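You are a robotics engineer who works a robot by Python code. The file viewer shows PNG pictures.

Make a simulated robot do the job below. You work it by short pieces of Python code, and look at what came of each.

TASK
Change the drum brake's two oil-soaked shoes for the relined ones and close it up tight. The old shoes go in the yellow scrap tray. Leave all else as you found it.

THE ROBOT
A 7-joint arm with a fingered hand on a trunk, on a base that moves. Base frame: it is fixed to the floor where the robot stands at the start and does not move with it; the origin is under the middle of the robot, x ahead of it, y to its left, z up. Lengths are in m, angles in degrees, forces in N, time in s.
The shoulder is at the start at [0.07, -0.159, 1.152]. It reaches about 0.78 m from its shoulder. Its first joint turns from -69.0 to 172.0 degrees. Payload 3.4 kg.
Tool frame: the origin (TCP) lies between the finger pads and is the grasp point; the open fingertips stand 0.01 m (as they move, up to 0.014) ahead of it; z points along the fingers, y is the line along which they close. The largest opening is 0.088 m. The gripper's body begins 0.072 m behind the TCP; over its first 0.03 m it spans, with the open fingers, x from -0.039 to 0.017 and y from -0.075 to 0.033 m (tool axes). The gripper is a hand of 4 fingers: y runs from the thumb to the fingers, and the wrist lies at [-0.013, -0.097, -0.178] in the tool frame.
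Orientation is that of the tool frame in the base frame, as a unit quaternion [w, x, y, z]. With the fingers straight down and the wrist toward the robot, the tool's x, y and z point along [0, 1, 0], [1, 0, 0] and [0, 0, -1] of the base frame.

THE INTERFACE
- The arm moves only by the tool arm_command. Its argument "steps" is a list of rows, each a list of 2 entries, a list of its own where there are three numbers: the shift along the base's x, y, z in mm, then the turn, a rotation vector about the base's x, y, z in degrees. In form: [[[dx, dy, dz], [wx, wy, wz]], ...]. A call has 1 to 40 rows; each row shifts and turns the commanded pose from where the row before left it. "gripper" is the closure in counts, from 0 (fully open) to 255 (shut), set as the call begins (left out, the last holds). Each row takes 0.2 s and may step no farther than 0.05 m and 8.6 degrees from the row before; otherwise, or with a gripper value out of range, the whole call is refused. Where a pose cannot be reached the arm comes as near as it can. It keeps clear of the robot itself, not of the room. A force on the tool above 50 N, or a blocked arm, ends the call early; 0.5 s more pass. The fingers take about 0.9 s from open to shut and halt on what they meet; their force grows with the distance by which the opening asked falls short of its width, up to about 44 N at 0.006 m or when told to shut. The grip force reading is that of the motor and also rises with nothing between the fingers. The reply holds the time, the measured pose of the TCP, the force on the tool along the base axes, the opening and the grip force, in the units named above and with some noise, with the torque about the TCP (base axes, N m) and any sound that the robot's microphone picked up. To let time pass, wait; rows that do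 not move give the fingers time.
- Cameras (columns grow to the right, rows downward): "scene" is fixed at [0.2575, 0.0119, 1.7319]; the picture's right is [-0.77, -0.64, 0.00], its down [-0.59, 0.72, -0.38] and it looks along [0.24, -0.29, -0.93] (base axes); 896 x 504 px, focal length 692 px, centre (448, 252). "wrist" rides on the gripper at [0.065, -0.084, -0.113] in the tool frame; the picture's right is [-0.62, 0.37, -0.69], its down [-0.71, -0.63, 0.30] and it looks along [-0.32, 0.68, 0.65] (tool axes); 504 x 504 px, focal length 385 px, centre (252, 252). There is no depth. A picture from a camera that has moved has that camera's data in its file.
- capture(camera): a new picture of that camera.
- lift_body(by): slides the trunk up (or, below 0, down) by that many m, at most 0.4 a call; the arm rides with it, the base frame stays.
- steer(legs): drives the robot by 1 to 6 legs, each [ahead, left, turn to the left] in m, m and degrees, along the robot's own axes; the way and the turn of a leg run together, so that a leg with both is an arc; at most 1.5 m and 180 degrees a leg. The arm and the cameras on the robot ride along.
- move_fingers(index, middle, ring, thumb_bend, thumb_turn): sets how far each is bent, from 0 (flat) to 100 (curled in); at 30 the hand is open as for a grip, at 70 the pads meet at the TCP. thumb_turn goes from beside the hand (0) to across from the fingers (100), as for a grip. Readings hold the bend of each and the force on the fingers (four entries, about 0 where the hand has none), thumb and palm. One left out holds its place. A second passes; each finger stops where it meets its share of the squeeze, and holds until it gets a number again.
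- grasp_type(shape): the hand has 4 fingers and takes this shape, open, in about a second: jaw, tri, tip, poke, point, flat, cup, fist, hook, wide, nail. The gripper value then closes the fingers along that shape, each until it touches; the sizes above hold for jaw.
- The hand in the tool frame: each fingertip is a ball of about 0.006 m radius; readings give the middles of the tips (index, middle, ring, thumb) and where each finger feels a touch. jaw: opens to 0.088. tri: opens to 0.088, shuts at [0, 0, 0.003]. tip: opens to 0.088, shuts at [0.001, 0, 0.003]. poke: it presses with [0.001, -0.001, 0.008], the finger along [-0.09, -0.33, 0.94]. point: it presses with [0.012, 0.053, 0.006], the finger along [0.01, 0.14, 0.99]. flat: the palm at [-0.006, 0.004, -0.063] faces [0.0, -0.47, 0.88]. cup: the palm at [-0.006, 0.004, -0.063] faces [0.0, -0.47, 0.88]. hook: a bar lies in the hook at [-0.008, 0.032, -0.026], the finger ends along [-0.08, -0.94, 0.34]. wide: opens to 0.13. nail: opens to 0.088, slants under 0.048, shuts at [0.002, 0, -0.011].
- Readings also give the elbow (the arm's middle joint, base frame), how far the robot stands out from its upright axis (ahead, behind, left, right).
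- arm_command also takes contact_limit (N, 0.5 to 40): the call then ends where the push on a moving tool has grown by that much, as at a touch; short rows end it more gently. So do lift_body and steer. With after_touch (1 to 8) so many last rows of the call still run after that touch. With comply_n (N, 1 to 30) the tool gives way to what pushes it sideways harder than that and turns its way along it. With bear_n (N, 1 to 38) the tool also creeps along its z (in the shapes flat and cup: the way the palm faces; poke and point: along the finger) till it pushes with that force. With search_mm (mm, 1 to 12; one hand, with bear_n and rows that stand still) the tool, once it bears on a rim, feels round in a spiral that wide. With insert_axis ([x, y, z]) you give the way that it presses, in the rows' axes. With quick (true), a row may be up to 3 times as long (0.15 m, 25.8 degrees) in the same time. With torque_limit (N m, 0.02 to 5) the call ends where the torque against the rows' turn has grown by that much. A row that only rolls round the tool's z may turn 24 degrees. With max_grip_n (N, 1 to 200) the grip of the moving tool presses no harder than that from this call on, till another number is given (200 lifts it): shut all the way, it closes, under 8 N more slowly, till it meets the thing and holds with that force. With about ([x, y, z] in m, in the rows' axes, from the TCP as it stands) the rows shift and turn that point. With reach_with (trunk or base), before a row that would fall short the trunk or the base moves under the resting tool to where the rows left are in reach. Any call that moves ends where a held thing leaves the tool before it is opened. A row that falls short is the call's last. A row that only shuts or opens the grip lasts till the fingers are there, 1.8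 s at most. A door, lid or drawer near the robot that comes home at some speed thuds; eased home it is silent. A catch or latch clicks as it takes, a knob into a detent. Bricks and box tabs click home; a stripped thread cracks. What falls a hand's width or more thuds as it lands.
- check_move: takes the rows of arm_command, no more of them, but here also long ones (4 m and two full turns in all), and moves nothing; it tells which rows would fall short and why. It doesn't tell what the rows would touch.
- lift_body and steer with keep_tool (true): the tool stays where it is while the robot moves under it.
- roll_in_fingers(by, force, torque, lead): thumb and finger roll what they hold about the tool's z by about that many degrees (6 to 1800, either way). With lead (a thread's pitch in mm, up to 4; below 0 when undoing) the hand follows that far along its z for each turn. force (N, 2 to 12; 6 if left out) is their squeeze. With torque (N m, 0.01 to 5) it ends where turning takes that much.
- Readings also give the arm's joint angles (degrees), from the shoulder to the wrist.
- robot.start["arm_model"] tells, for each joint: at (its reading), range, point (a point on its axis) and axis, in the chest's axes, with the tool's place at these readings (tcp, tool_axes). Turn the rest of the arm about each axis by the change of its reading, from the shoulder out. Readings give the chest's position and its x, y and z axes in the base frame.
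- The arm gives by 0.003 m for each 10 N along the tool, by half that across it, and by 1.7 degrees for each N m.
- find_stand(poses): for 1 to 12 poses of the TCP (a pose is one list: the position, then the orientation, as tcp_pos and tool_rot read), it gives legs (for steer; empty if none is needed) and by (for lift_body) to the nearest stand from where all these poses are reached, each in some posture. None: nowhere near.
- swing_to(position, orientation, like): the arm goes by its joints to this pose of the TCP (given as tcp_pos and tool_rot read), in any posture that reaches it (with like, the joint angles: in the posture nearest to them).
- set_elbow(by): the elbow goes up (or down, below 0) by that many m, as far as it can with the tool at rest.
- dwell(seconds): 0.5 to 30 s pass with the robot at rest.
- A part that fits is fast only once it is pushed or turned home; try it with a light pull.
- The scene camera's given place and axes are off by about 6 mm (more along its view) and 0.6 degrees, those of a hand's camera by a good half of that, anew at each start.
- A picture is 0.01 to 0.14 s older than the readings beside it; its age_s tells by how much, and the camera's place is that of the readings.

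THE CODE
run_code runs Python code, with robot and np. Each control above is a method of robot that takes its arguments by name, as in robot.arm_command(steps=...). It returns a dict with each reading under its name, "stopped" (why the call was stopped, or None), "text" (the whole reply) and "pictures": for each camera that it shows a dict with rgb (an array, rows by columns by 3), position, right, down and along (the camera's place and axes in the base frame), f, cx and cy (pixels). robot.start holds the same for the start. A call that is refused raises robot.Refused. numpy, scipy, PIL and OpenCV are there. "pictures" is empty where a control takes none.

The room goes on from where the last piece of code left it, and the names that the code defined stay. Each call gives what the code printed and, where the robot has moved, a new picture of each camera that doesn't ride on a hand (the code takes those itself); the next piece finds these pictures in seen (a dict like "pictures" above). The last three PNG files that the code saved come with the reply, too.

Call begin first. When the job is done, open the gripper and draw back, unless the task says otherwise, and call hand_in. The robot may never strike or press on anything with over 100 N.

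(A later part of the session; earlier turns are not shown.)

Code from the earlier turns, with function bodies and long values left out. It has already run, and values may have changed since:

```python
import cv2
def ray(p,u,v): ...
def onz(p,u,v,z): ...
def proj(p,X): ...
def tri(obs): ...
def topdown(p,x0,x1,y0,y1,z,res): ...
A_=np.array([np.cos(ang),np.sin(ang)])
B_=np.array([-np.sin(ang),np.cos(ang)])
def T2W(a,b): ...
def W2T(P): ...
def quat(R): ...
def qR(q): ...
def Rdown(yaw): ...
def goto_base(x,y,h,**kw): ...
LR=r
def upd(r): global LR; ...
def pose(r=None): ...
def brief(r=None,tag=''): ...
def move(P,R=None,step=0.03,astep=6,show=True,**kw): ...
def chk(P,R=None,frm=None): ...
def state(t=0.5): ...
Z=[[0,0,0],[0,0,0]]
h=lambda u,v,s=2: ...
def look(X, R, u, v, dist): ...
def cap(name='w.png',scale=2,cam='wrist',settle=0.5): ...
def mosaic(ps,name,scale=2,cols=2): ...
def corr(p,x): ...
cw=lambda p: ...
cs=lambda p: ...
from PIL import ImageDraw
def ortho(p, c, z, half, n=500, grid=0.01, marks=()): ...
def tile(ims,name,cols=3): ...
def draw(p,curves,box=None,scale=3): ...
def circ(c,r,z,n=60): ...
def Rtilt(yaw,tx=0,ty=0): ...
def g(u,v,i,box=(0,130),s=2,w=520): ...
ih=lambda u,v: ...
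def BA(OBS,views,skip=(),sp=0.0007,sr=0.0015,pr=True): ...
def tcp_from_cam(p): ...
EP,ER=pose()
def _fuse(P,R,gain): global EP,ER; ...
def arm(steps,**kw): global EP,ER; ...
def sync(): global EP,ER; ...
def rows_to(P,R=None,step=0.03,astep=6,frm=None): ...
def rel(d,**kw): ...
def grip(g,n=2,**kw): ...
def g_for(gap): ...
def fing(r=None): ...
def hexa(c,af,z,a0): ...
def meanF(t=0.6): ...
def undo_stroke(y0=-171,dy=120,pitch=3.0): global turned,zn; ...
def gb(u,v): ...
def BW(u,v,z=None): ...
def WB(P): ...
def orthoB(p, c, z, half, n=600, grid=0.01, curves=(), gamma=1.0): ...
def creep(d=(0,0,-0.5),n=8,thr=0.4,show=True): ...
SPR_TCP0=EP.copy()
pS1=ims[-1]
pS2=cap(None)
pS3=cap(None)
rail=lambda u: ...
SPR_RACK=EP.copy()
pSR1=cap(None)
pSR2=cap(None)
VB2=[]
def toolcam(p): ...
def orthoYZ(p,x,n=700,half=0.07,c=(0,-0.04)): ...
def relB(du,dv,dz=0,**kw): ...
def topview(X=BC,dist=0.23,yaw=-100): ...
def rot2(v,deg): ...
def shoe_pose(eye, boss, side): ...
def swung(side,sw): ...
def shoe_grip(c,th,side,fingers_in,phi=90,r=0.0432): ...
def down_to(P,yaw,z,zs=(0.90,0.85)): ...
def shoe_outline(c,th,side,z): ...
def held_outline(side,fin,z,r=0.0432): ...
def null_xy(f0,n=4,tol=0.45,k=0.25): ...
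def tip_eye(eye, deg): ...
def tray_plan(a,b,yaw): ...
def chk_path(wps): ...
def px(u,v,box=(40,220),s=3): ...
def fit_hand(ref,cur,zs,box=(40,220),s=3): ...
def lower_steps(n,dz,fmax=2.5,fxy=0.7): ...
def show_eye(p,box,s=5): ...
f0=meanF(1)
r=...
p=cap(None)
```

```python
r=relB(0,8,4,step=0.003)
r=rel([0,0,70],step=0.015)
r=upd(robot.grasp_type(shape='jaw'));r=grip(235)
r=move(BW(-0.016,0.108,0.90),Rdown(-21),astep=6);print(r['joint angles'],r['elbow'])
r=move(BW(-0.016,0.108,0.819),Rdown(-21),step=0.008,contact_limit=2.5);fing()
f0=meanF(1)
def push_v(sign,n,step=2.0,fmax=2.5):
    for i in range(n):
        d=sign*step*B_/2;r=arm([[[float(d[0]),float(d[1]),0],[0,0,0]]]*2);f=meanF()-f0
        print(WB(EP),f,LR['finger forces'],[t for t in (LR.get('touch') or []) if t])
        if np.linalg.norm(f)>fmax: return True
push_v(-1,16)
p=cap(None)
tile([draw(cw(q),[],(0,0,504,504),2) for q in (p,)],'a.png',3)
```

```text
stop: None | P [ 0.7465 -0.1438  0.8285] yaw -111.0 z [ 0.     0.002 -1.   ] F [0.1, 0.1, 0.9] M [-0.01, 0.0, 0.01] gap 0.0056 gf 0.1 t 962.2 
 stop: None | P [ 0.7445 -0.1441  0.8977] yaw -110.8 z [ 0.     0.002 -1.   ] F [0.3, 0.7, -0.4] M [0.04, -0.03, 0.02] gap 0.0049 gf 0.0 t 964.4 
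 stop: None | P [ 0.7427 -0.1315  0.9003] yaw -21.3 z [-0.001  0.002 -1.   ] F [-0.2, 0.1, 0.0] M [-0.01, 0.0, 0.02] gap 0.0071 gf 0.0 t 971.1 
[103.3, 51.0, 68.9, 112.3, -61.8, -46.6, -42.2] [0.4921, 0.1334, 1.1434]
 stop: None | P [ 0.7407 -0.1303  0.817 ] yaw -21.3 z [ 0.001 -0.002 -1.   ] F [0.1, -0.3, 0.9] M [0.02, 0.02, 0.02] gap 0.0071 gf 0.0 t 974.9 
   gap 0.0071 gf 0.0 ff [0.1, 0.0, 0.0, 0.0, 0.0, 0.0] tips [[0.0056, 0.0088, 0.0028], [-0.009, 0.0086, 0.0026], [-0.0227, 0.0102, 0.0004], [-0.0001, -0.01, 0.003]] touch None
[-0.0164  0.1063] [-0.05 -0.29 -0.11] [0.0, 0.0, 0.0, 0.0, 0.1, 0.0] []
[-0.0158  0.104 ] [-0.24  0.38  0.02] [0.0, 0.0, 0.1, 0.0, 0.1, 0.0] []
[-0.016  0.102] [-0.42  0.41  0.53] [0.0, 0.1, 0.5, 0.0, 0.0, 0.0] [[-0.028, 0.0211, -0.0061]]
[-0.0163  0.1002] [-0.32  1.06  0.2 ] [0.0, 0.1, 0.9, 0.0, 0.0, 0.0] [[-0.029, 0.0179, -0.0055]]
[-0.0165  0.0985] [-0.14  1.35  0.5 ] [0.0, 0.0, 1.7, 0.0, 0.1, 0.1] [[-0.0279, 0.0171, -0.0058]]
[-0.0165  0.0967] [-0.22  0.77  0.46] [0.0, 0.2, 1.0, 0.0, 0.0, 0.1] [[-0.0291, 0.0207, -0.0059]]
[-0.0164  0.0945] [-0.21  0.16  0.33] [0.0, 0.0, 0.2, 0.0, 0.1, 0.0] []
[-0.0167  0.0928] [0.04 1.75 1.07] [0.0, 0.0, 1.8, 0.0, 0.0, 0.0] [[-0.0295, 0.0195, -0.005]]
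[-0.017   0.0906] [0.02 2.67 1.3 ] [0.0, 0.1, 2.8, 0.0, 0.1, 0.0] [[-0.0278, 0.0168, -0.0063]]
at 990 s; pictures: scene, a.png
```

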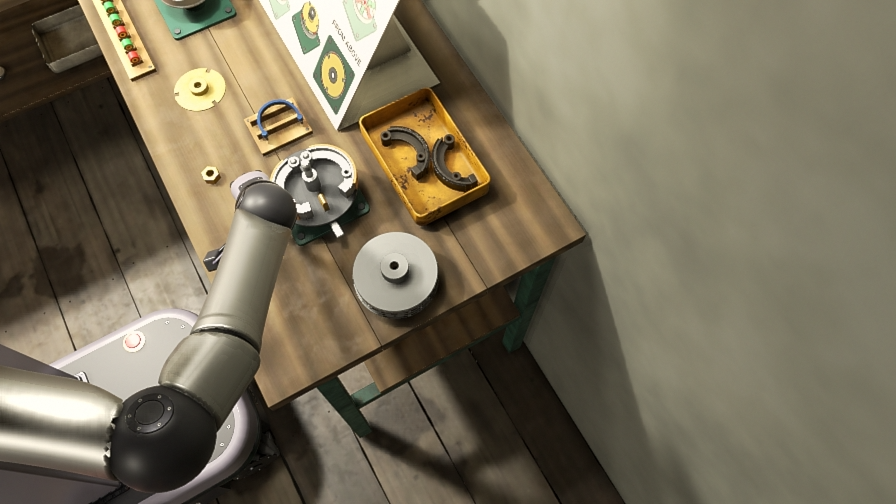

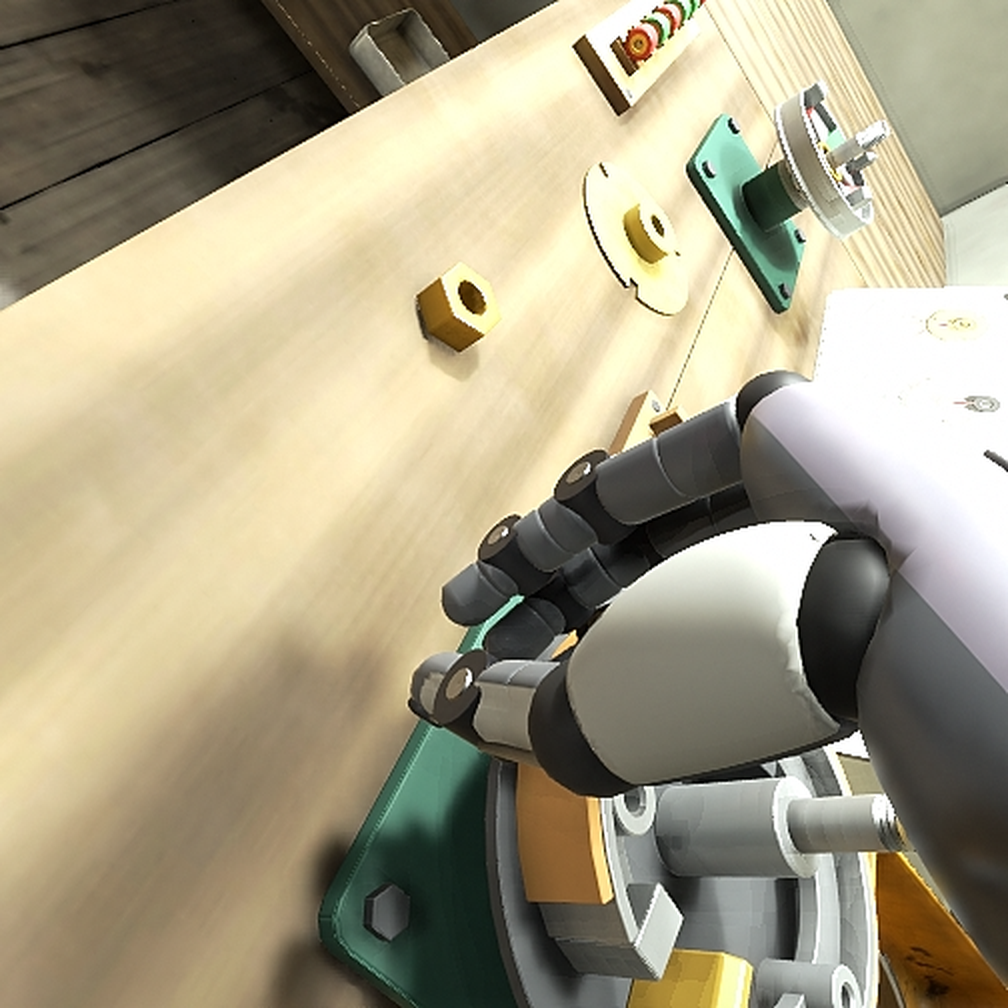

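```python
r=relB(-5,2.5,-2,step=0.002)
push_v(-1,9,1.5,fmax=4.0)
p=cap(None)
tile([draw(cw(q),[],(200,330,504,504),3) for q in (p,)],'a.png',3)
```

```text
stop: None | P [ 0.7309 -0.143   0.8154] yaw -21.3 z [-0.001 -0.003 -1.   ] F [-0.6, 0.5, 0.4] M [0.0, 0.0, 0.0] gap 0.0072 gf 0.1 t 990.8 
[-0.022   0.0918] [-0.13  0.36 -0.37] [0.0, 0.0, 0.3, 0.0, 0.0, 0.1] [[-0.0296, 0.0214, -0.0083]]
[-0.0219  0.0901] [-0.14  0.42  0.06] [0.0, 0.0, 0.1, 0.1, 0.0, 0.0] []
[-0.0224  0.0884] [-0.04  0.55 -0.04] [0.0, 0.0, 0.6, 0.1, 0.0, 0.0] [[-0.0316, 0.0208, -0.0066]]
[-0.022   0.0869] [-0.21 -0.08 -0.31] [0.0, 0.1, 0.1, 0.1, 0.0, 0.1] []
[-0.0223  0.0851] [-0.04  0.61 -0.16] [0.0, 0.1, 0.5, 0.0, 0.0, 0.0] [[-0.03, 0.0215, -0.0067]]
[-0.0219  0.0837] [0.   1.46 0.17] [0.0, 0.1, 1.8, 0.0, 0.0, 0.0] [[-0.0291, 0.0212, -0.0084]]
[-0.0223  0.0827] [0.37 2.56 0.83] [0.0, 0.0, 2.8, 0.0, 0.0, 0.0] [[-0.0294, 0.0208, -0.0075]]
[-0.0226  0.0819] [1.42 6.1  0.73] [0.0, 0.1, 6.2, 0.0, 0.0, 0.0] [[-0.0293, 0.0209, -0.0081]]
at 1002 s; pictures: scene, a.png
```

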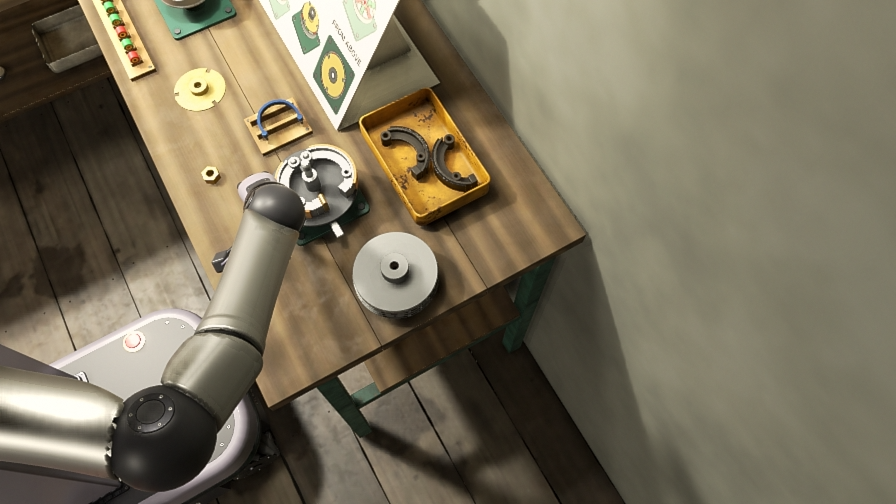

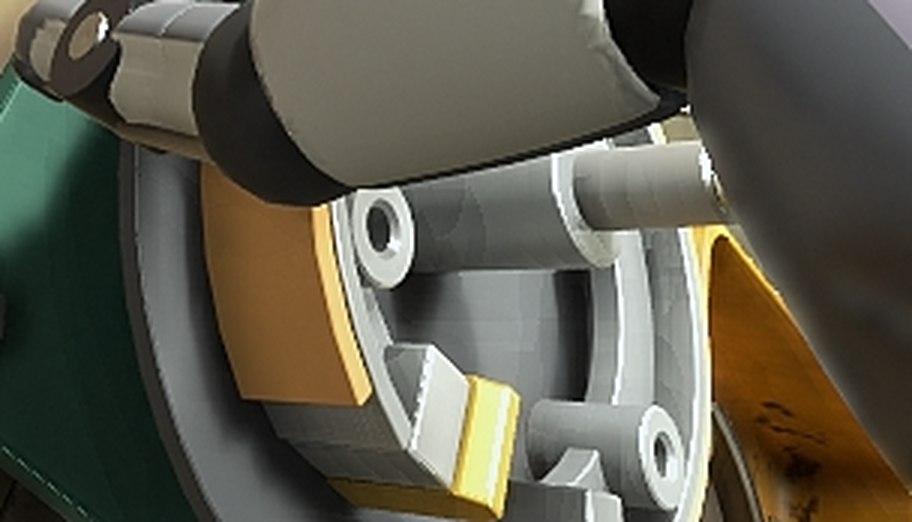

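```python
r=relB(0,8,step=0.002)
r=rel([0,0,85],step=0.015)
r=upd(robot.lift_body(by=-0.06,keep_tool=True));sync()
Rp=Rdown(-28)
chk_path([(BW(-0.020,-0.090,0.90),Rp),(BW(-0.020,-0.090,0.8165),Rp)])
```

```text
stop: None | P [ 0.7295 -0.1479  0.8147] yaw -21.3 z [-0.002 -0.001 -1.   ] F [1.3, 0.8, 1.2] M [0.01, 0.03, 0.0] gap 0.0072 gf 0.1 t 1003.4 
 stop: None | P [ 0.7286 -0.1475  0.8998] yaw -21.3 z [-0.002 -0.001 -1.   ] F [-0.8, -0.2, -0.2] M [0.0, -0.01, -0.03] gap 0.0072 gf 0.0 t 1005.1 
3 every row is in reach
at 1007 s; pictures: scene
```

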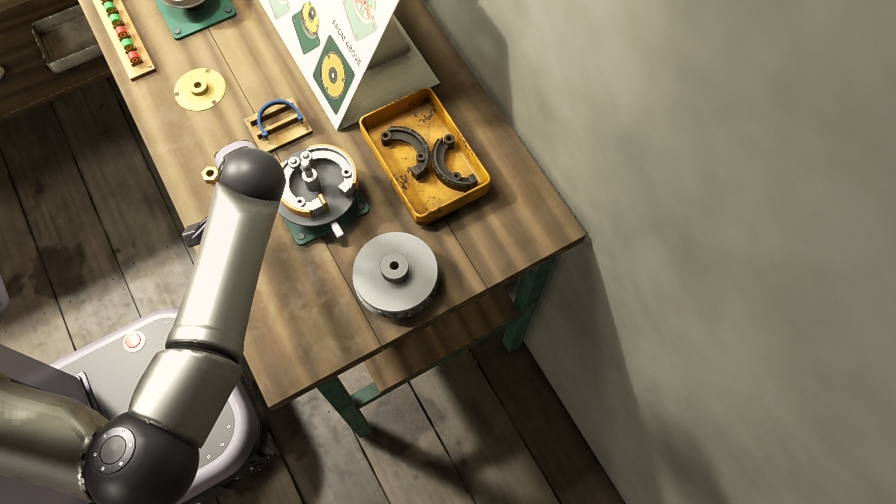

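```python
r=move(BW(-0.020,-0.088,0.90),Rp,step=0.02);print(r['joint angles'],r['elbow'])
r=move(BW(-0.020,-0.088,0.8175),Rp,step=0.006,contact_limit=2.5);fing()
f0=meanF(1)
if not r['stopped']:
    push_v(+1,17,1.6,fmax=3.5)
p=cap(None)
tile([draw(cw(q),[],(0,150,400,504),3) for q in (p,)],'a.png',3)
```

```text
stop: None | P [ 0.6673 -0.3146  0.8988] yaw -27.6 z [ 0.002  0.004 -1.   ] F [0.4, -0.2, 0.9] M [0.03, -0.03, 0.01] gap 0.0072 gf 0.0 t 1009.0 
[99.8, 19.0, 74.6, 43.3, -41.2, -71.7, -66.2] [0.5918, 0.0121, 1.0764]
 stop: None | P [ 0.667  -0.3151  0.817 ] yaw -28.0 z [ 0.004  0.005 -1.   ] F [1.1, -0.6, -0.5] M [0.07, -0.03, 0.0] gap 0.0072 gf 0.0 t 1012.8 
   gap 0.0072 gf 0.0 ff [0.0, 0.0, 0.1, 0.1, 0.0, 0.1] tips [[0.0056, 0.0088, 0.0028], [-0.009, 0.0086, 0.0026], [-0.0239, 0.0099, 0.0007], [-0.0001, -0.01, 0.003]] touch None
[-0.0197 -0.0872] [-0.11  0.26  0.29] [0.0, 0.0, 0.1, 0.0, 0.1, 0.0] []
[-0.0195 -0.0854] [-0.25 -0.21  0.54] [0.0, 0.1, 0.0, 0.0, 0.0, 0.1] []
[-0.0199 -0.0838] [-0.43 -0.07 -0.16] [0.0, 0.1, 0.1, 0.1, 0.1, 0.1] []
[-0.0196 -0.0825] [-0.41  0.01  0.39] [0.0, 0.0, 0.0, 0.0, 0.0, 0.0] []
[-0.019  -0.0812] [ 0.29  0.2  -0.05] [0.1, 0.0, 0.0, 0.0, 0.0, 0.0] []
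[-0.0187 -0.08  ] [-0.29 -0.15  0.16] [0.0, 0.0, 0.0, 0.0, 0.0, 0.0] []
[-0.0188 -0.0781] [-0.17  0.04  0.04] [0.0, 0.0, 0.0, 0.1, 0.0, 0.0] []
[-0.0186 -0.0765] [-0.45  0.03  0.53] [0.3, 0.0, 0.1, 0.0, 0.1, 0.0] []
[-0.0186 -0.0754] [-0.4  -0.32 -0.07] [0.4, 0.0, 0.0, 0.1, 0.0, 0.1] []
[-0.0188 -0.0736] [-0.29  0.14  0.1 ] [0.2, 0.1, 0.1, 0.1, 0.0, 0.0] []
[-0.0191 -0.0719] [-0.73 -0.22  0.3 ] [0.9, 0.0, 0.0, 0.0, 0.0, 0.0] [[0.0124, 0.0165, -0.0066]]
[-0.0186 -0.0704] [-0.27  0.1   0.24] [0.7, 0.1, 0.1, 0.0, 0.0, 0.0] [[0.011, 0.016, -0.0058]]
[-0.0185 -0.0685] [-0.74 -0.42  0.24] [0.8, 0.0, 0.0, 0.0, 0.0, 0.1] [[0.01, 0.0155, -0.0061]]
[-0.0188 -0.0668] [-0.82 -0.05  0.65] [0.5, 0.0, 0.0, 0.0, 0.1, 0.1] [[0.012, 0.0157, -0.006]]
[-0.0186 -0.0652] [-0.5  -0.11  0.08] [0.7, 0.0, 0.0, 0.1, 0.1, 0.1] [[0.0112, 0.0163, -0.0059]]
[-0.0186 -0.0633] [-0.37  0.06  0.22] [0.2, 0.1, 0.1, 0.1, 0.0, 0.1] []
[-0.019  -0.0616] [-0.91 -0.32  0.19] [0.8, 0.0, 0.1, 0.0, 0.1, 0.0] [[0.0116, 0.0164, -0.0062]]
at 1039 s; pictures: scene, a.png
```

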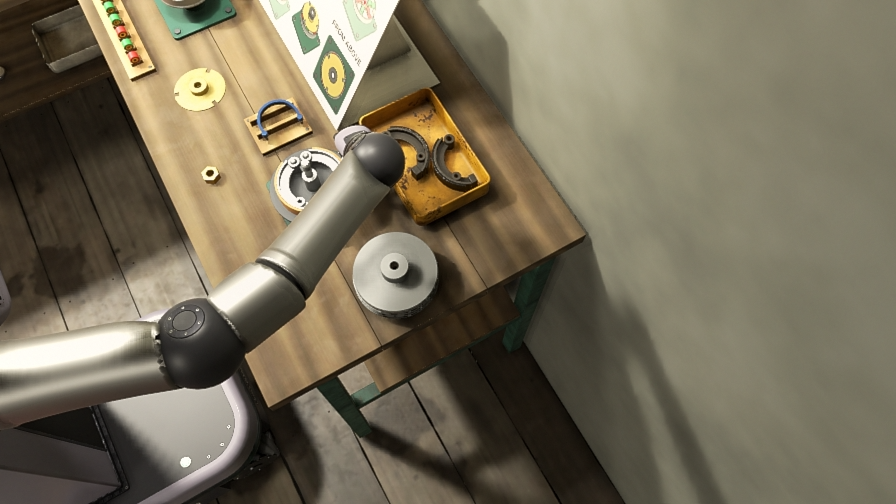

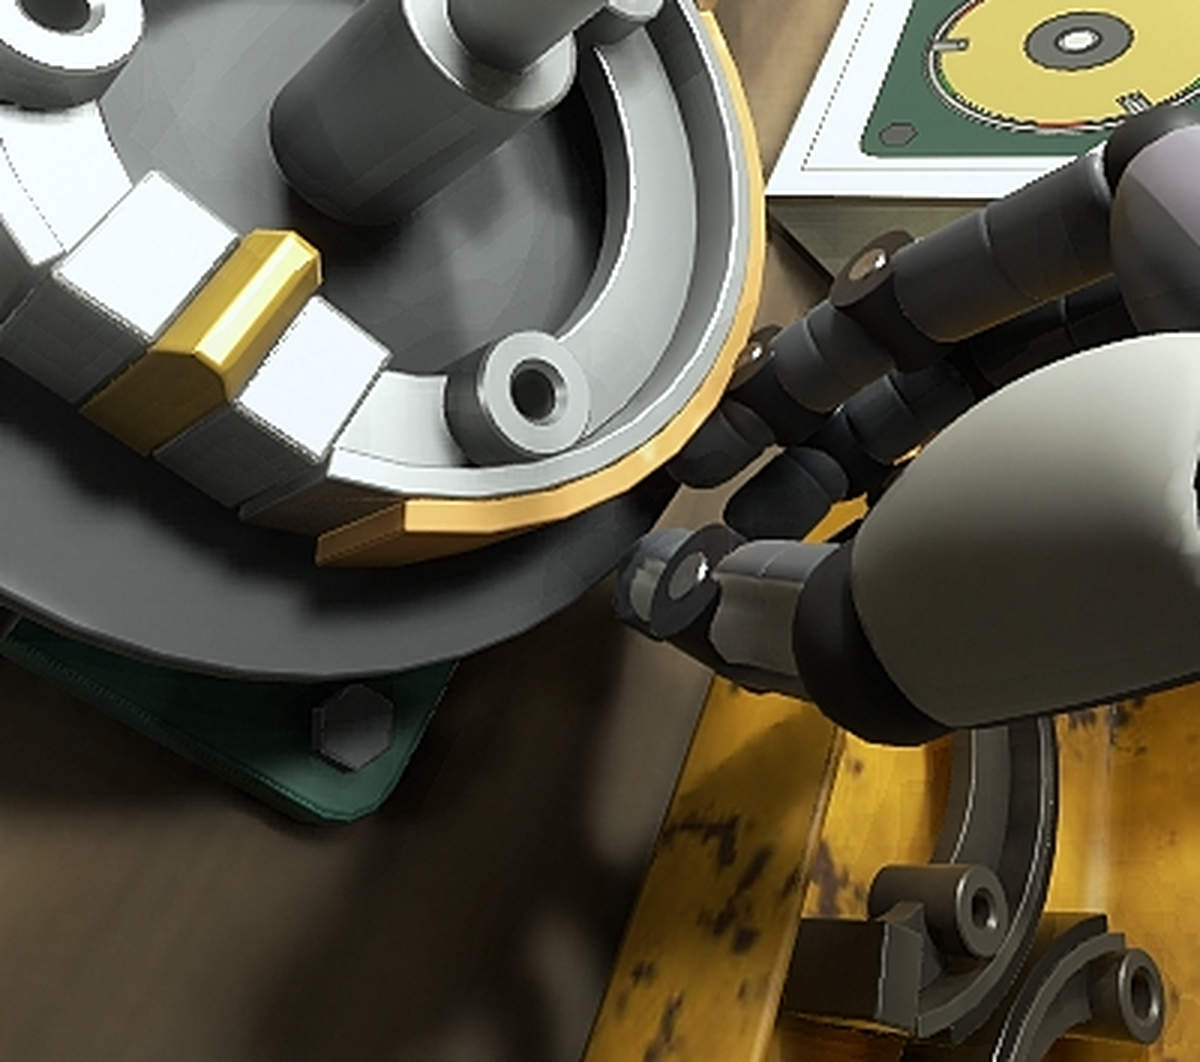

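```python
push_v(+1,6,0.8,fmax=3.0)
r=relB(0,-8,step=0.002)
r=rel([0,0,85],step=0.015)
r=move(BW(-0.02,0.02,0.92),Rdown(-100))
r=upd(robot.grasp_type(shape='tip'))
pt2=topview()
tile([orthoB(cw(q),[0,0],0.822,0.06,720,gamma=1.3 if q is pt2 else 0.7) for q in (VB2[1],pt2)],'a.png')
```

```text
[-0.0192 -0.0607] [-0.8  -0.62  0.17] [0.8, 0.1, 0.0, 0.0, 0.1, 0.1] [[0.0108, 0.0175, -0.0061]]
[-0.0194 -0.0603] [-0.8  -0.36  0.17] [0.0, 0.1, 0.0, 0.0, 0.0, 0.0] []
[-0.0194 -0.0597] [-1.13 -1.45  0.2 ] [2.2, 0.1, 0.1, 0.0, 0.0, 0.1] [[0.0091, 0.0161, 0.0002]]
[-0.0191 -0.0591] [-1.28 -1.87  0.36] [2.3, 0.0, 0.0, 0.0, 0.1, 0.1] [[0.0075, 0.0152, 0.0035]]
[-0.0192 -0.0587] [-2.05 -4.54  0.41] [5.8, 0.0, 0.0, 0.1, 0.1, 0.0] [[0.0089, 0.0164, 0.0036]]
 stop: None | P [ 0.6757 -0.2922  0.8166] yaw -28.0 z [ 0.004  0.005 -1.   ] F [1.4, -0.3, 0.0] M [0.01, -0.01, -0.02] gap 0.0061 gf 0.2 t 1046.1 
 stop: None | P [ 0.6757 -0.294   0.9034] yaw -28.0 z [ 0.004  0.005 -1.   ] F [1.4, -0.4, 1.0] M [-0.01, -0.04, 0.02] gap 0.0061 gf 0.1 t 1047.9 
 stop: None | P [ 0.7065 -0.2126  0.9204] yaw -99.9 z [-0.    -0.004 -1.   ] F [0.3, -1.0, 0.7] M [0.01, 0.01, 0.0] gap 0.0061 gf 0.0 t 1051.1
at 1054 s; pictures: scene, a.png
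```

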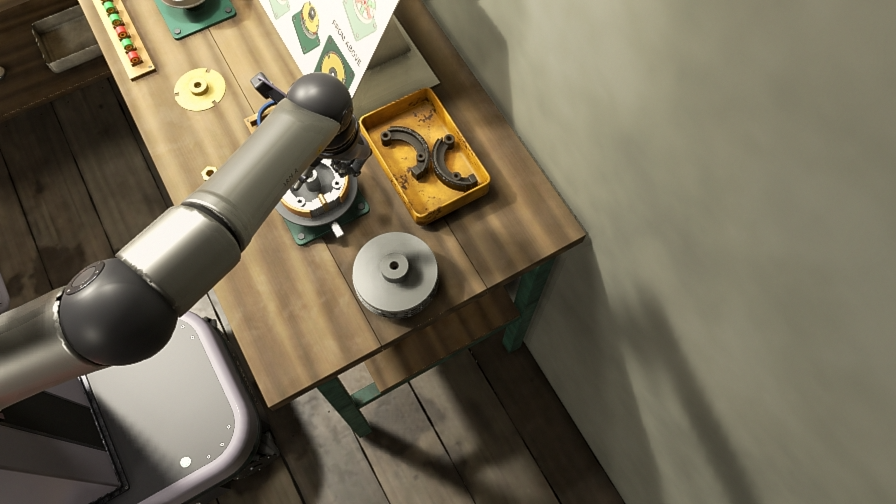

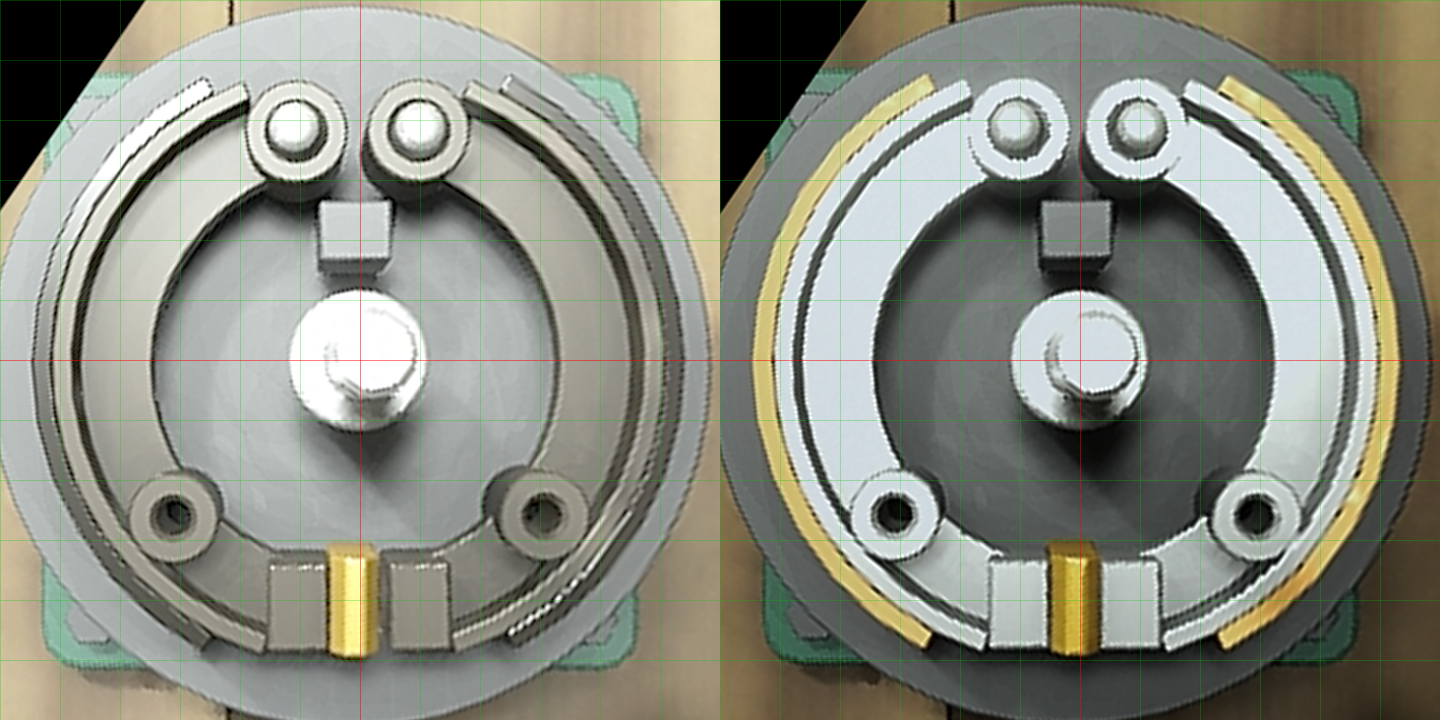

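```python
r=move([0.76,-0.24,0.93],Rdown(-111))
r=upd(robot.lift_body(by=0.06,keep_tool=True));sync()
r=upd(robot.grasp_type(shape='tri'));r=grip(g_for(0.078))
r=move([*SPR_RACK[:2],0.90],Rdown(-111.2));print(r['joint angles'],r['elbow'])
r=move([*SPR_RACK[:2],0.819],Rdown(-111.2),step=0.01,contact_limit=2.5)
p1=cap(None)
def blue(p):
    a=p['rgb'].astype(int);return ((a[...,2]-a[...,0]>30)&(a[...,2]>a[...,1]+15)).astype(np.float32)
def overlay(p,q,box=(100,180,360,480),s=3):
    a=p['rgb'].copy();m=blue(q).astype(np.uint8)
    im=draw(dict(p,rgb=a),[],box,s);d=ImageDraw.Draw(im)
    for c in cv2.findContours(m,cv2.RETR_LIST,cv2.CHAIN_APPROX_NONE)[0]:
        if len(c)>30: d.line([tuple((x[0]+.5-box[:2])*s) for x in c],fill=(255,0,255))
    return im
r=move([*SPR_RACK[:2],0.7975],Rdown(-111.2),step=0.002,contact_limit=2.5)
p2=cap(None)
tile([overlay(p1,pSR2),overlay(p2,pSR1)],'a.png')
```

```text
stop: None | P [ 0.7597 -0.241   0.9303] yaw -110.9 z [-0.002  0.002 -1.   ] F [-0.7, 0.4, -0.6] M [0.0, -0.01, 0.0] gap 0.0833 gf 0.0 t 1056.1 
 stop: None | P [ 0.849  -0.293   0.8995] yaw -111.3 z [-0.001 -0.004 -1.   ] F [0.6, -0.3, -0.8] M [-0.01, -0.01, 0.01] gap 0.08 gf 0.0 t 1062.1 
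[128.9, -14.1, 38.4, 85.7, -82.0, -38.9, 95.6] [0.7502, 0.0012, 1.2487]
 stop: None | P [ 0.848  -0.2935  0.8183] yaw -111.3 z [-0.001 -0.006 -1.   ] F [0.8, 0.0, -0.3] M [-0.02, 0.0, 0.01] gap 0.08 gf 0.0 t 1066.0 
 stop: None | P [ 0.8497 -0.2941  0.7993] yaw -111.3 z [-0.     0.008 -1.   ] F [0.5, 0.1, -0.5] M [-0.01, 0.0, 0.0] gap 0.08 gf 0.1 t 1069.1
at 1070 s; pictures: scene, a.png
```

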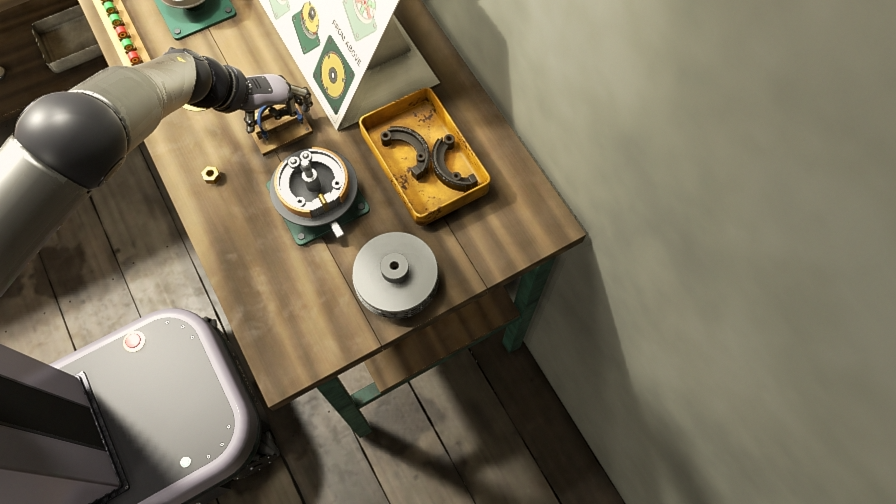

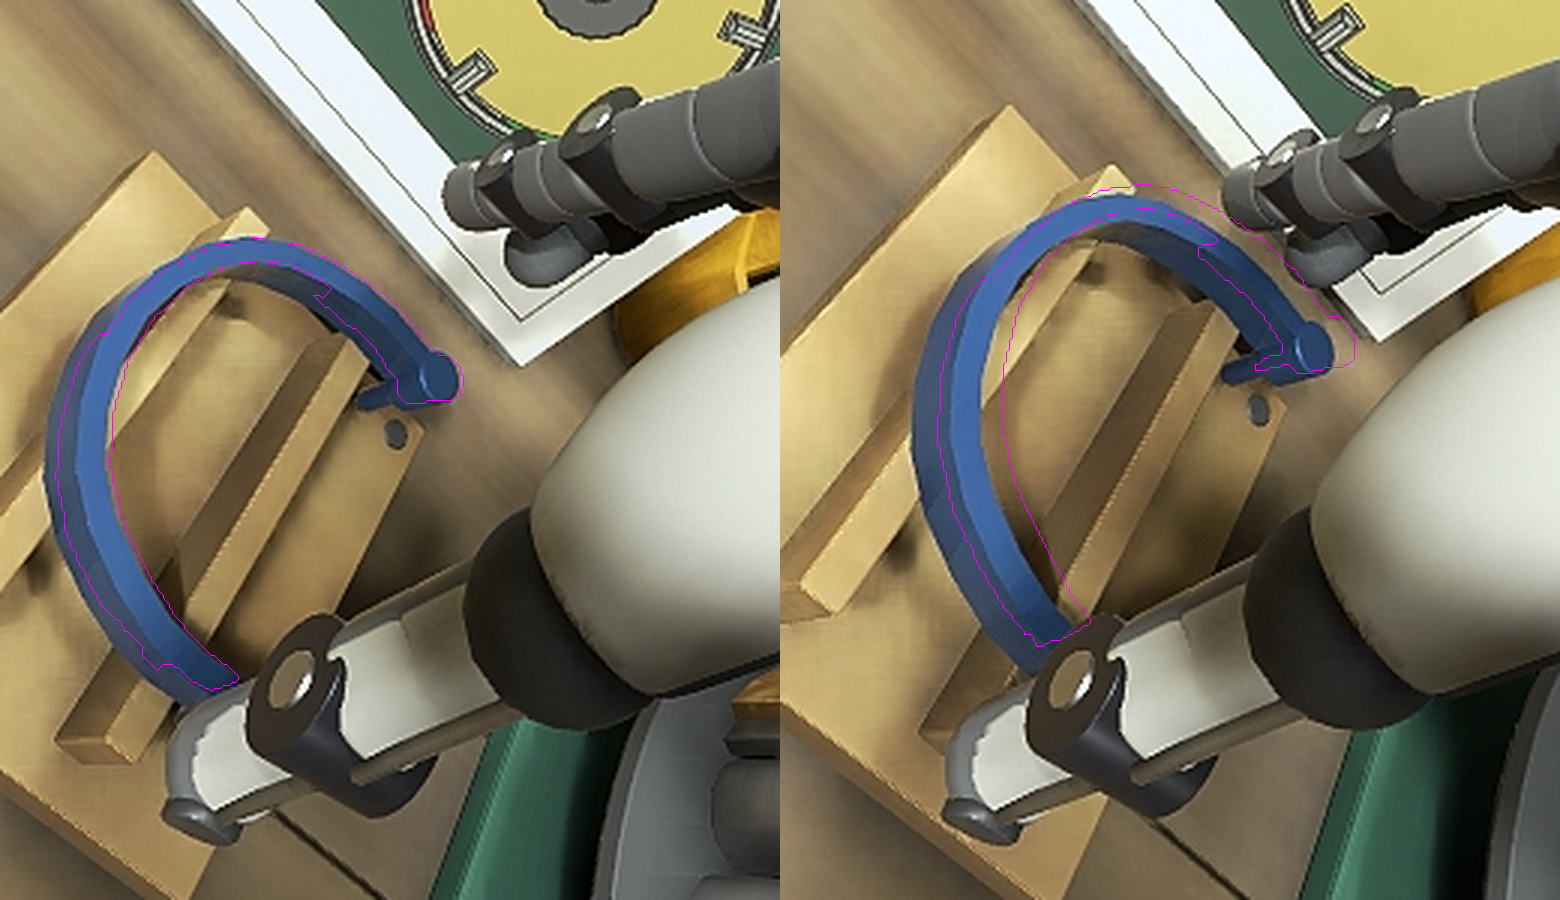

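```python
r=rel([0,0,-4.5],step=0.001,contact_limit=2.5);fing()
p2=cap(None)
tile([overlay(p2,pSR1),draw(pSR1,[],(100,180,360,480),3)],'a.png')
```

```text
stop: None | P [ 0.8502 -0.2933  0.7946] yaw -111.3 z [-0.     0.008 -1.   ] F [0.2, 0.7, 0.2] M [-0.03, -0.02, 0.01] gap 0.08 gf 0.1 t 1071.0 
   gap 0.08 gf 0.1 ff [0.0, 0.0, 0.0, 0.1, 0.0, 0.1] tips [[0.0068, 0.0438, 0.0043], [-0.0067, 0.0448, 0.0026], [-0.0206, -0.0053, -0.0458], [0.0003, -0.0459, 0.0031]] touch None
at 1071 s; pictures: scene, a.png
```

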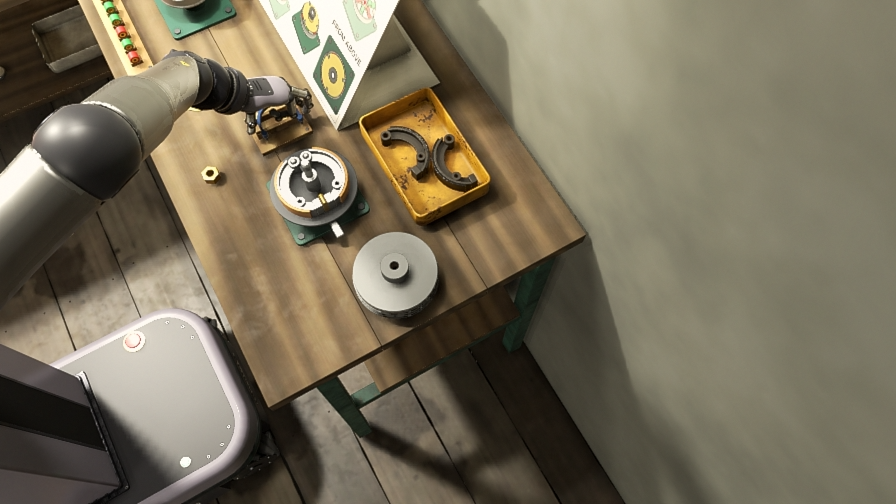

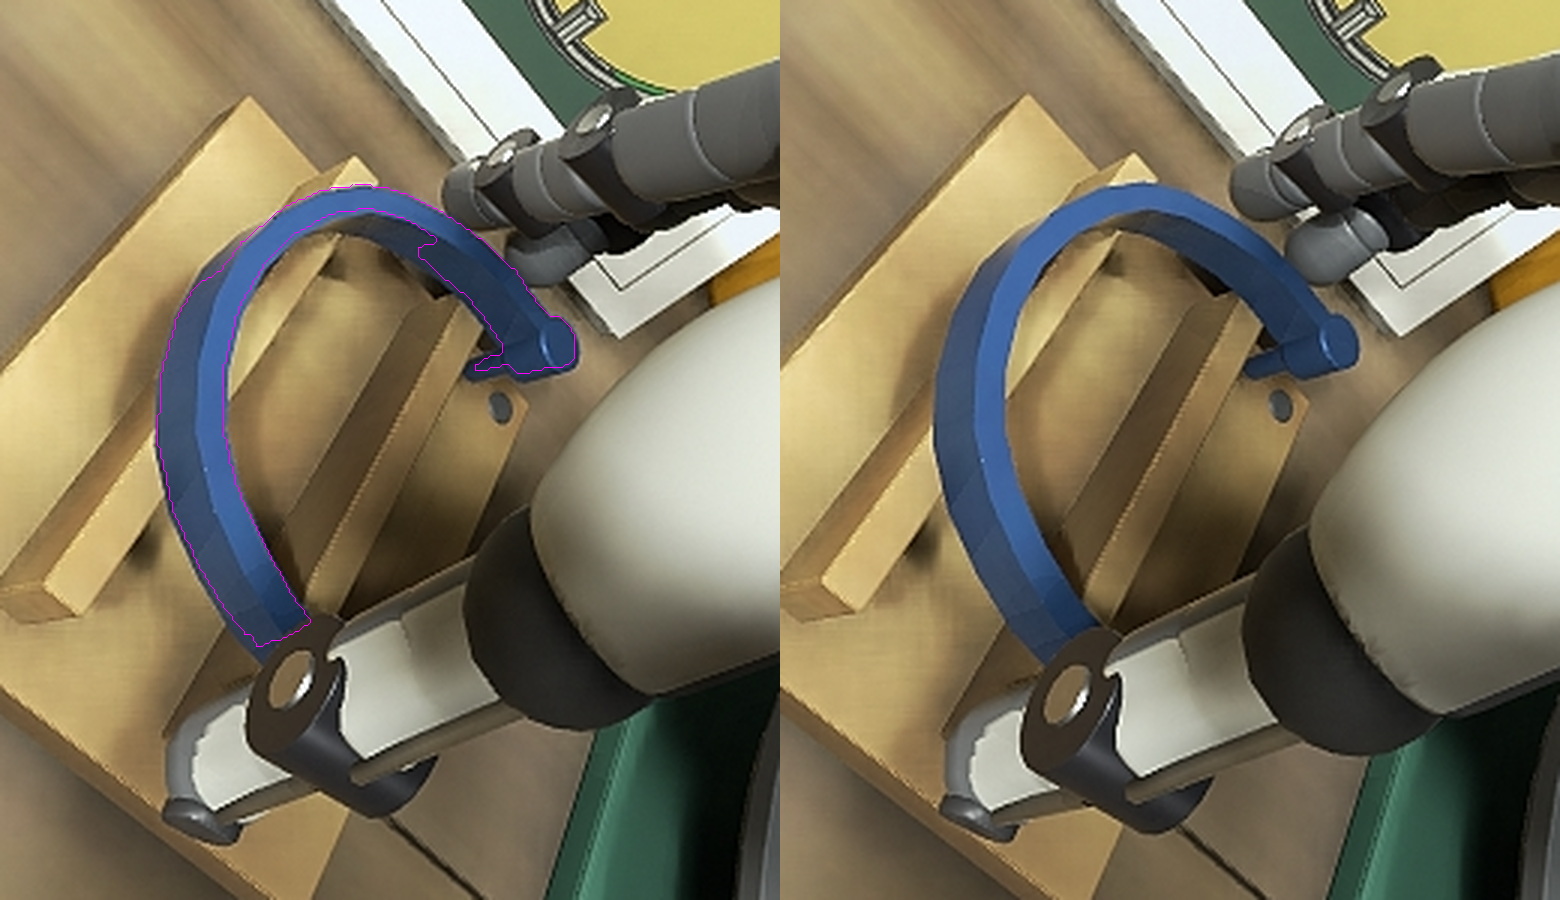

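```python
r=arm([[[0,0,-0.3],[0,0,0]]])
r=grip(g_for(0.071));fing()
f0=meanF(1)
r=grip(255,n=4,max_grip_n=8);r=state(1.0);fing()
r=arm([Z],max_grip_n=12);r=state(0.6);fing()
p1=cap(None)
r=rel([0,0,16],step=0.0015,contact_limit=3);r=rel([0,0,30],step=0.006);fing()
p2=cap(None)
tile([overlay(p1,pS3),overlay(p2,pS3)],'a.png')
```

```text
gap 0.069 gf 0.1 ff [0.0, 0.0, 0.0, 0.0, 0.0, 0.0] tips [[0.006, 0.0416, 0.0035], [-0.007, 0.0402, 0.0033], [-0.0206, -0.0053, -0.0458], [0.0005, -0.0421, 0.002]] touch None
   gap 0.0657 gf 8.1 ff [2.5, 3.6, 0.0, 0.0, 7.3, 0.1] tips [[0.0074, 0.0369, 0.005], [-0.0081, 0.0377, 0.0031], [-0.0213, -0.0045, -0.0544], [-0.0001, -0.0371, 0.0032]] touch [[0.0058, 0.0335, 0.0034], [-0.0073, 0.0342, 0.0019], None, [-0.0011, -0.0343, 0.0039]]
   gap 0.0624 gf 11.4 ff [4.5, 5.7, 0.0, 0.1, 11.3, 0.0] tips [[0.0069, 0.0358, 0.0024], [-0.0083, 0.0369, 0.0034], [-0.0213, -0.0045, -0.0544], [-0.0001, -0.0371, 0.0032]] touch [[0.0061, 0.0326, 0.0041], [-0.0067, 0.0338, 0.0024], None, [0.0002, -0.0339, 0.0027]]
 stop: None | P [ 0.8508 -0.2925  0.8093] yaw -111.3 z [-0.     0.008 -1.   ] F [0.4, 0.6, -0.5] M [0.0, 0.01, 0.02] gap 0.0615 gf 12.2 t 1082.1 
 stop: None | P [ 0.8494 -0.2938  0.8392] yaw -111.3 z [-0.     0.008 -1.   ] F [-0.1, -0.7, -0.1] M [0.0, -0.04, 0.0] gap 0.0615 gf 12.4 t 1083.8 
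   gap 0.0615 gf 12.4 ff [4.8, 5.9, 0.1, 0.0, 10.4, 0.1] tips [[0.0066, 0.0369, 0.0028], [-0.0076, 0.0375, 0.0036], [-0.0213, -0.0045, -0.0544], [-0.0001, -0.0371, 0.0032]] touch [[0.0063, 0.0332, 0.0034], [-0.0069, 0.0341, 0.0034], None, [-0.0008, -0.033, 0.0031]]
at 1084 s; pictures: scene, a.png
```

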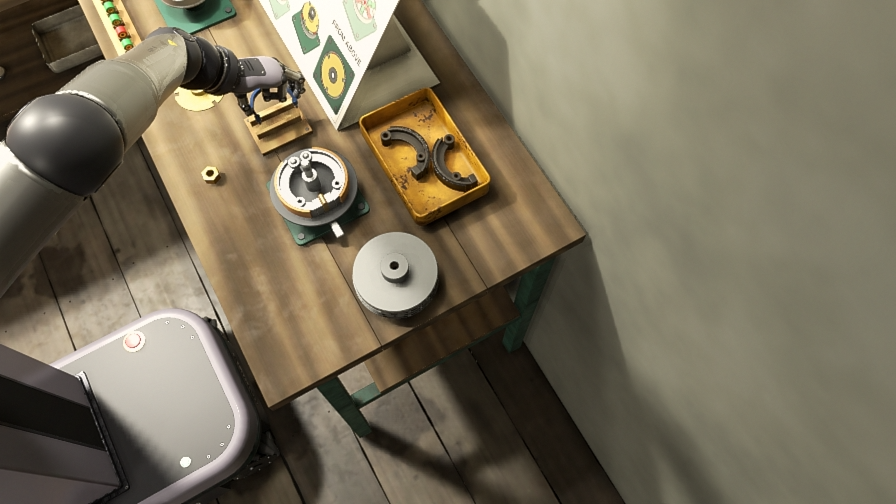

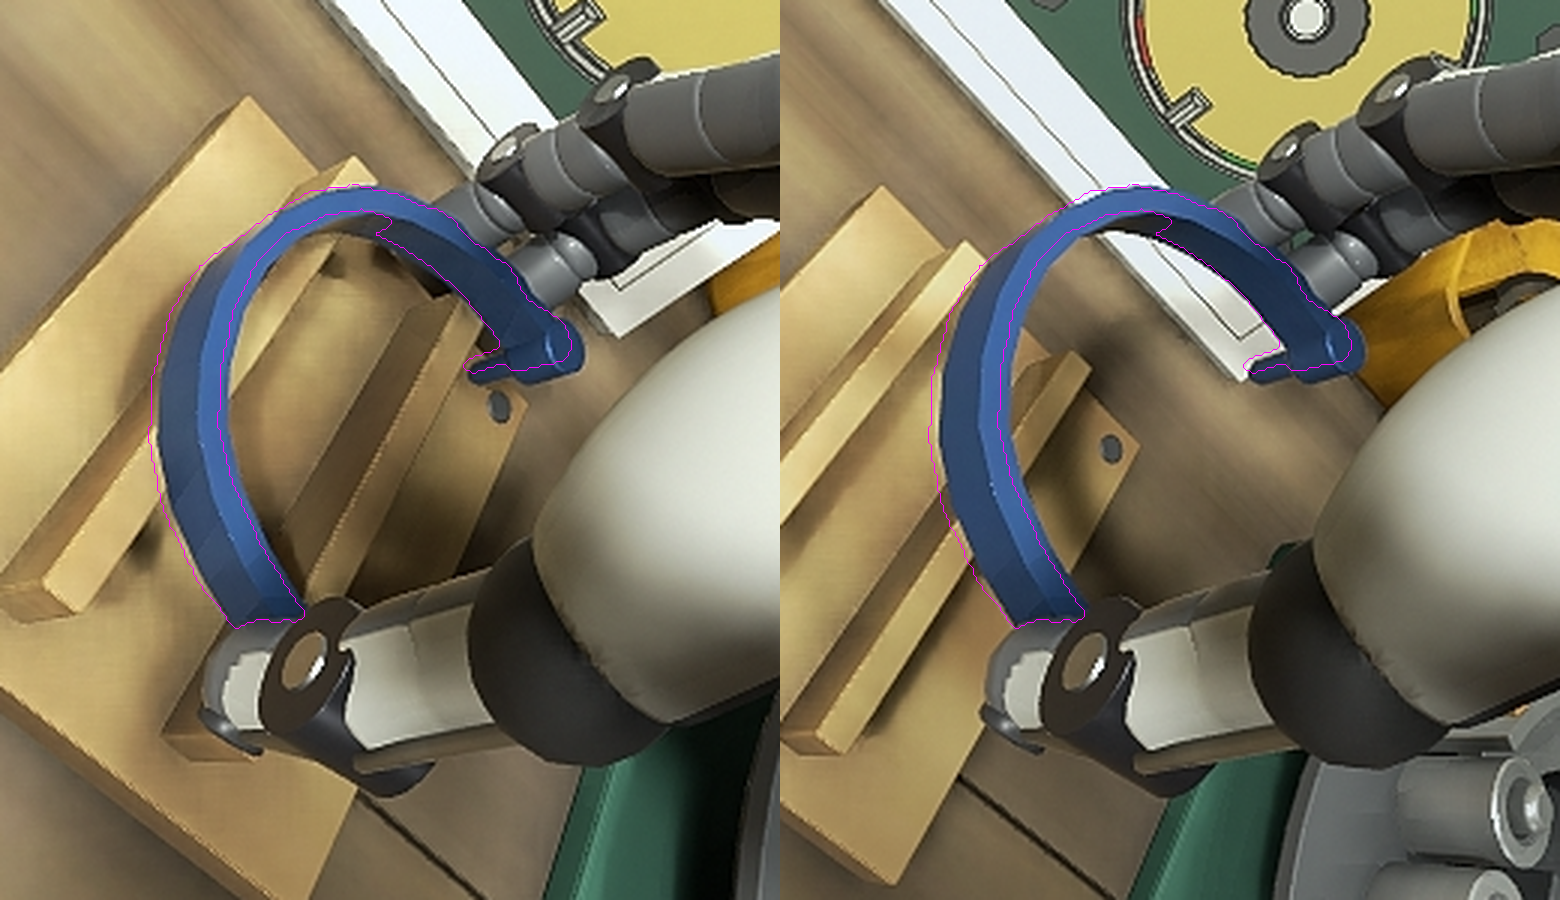

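```python
Rs_=Rdown(-111.2)
TS=np.r_[SPR_TCP0[:2]+0.0011*A_-0.0006*B_,0.851];print(WB(TS))
r=rel([0,0,75],step=0.012)
r=move([*TS[:2],0.915],Rs_,step=0.02)
r=move([*TS[:2],0.87],Rs_,step=0.006,contact_limit=2.5)
pa=cap(None)
r=move(TS,Rs_,step=0.002,contact_limit=2.0)
pb=cap(None)
tile([draw(q,[],(60,200,320,480),3) for q in (pS2,pa)],'a.png')
tile([draw(q,[],(60,200,320,480),3) for q in (pS1,pb)],'b.png')
```

```text
[-0.0086  0.0006]
 stop: None | P [ 0.8493 -0.2934  0.9166] yaw -111.3 z [-0.001  0.004 -1.   ] F [-0.2, -0.8, -1.0] M [0.04, 0.01, -0.04] gap 0.0621 gf 12.0 t 1086.1 
 stop: None | P [ 0.71   -0.2348  0.915 ] yaw -111.1 z [-0.002  0.    -1.   ] F [-0.6, 0.2, -0.5] M [0.02, 0.02, 0.01] gap 0.0621 gf 11.8 t 1088.3 
 stop: None | P [ 0.7098 -0.2361  0.8688] yaw -111.1 z [ 0.003 -0.005 -1.   ] F [-0.3, 0.3, -0.2] M [-0.06, 0.0, 0.0] gap 0.0631 gf 12.0 t 1090.5 
 stop: None | P [ 0.7087 -0.2342  0.8507] yaw -111.1 z [ 0.003 -0.005 -1.   ] F [-0.6, -0.4, -0.9] M [-0.01, 0.02, 0.03] gap 0.0615 gf 11.9 t 1093.5
at 1094 s; pictures: scene, a.png, b.png
```

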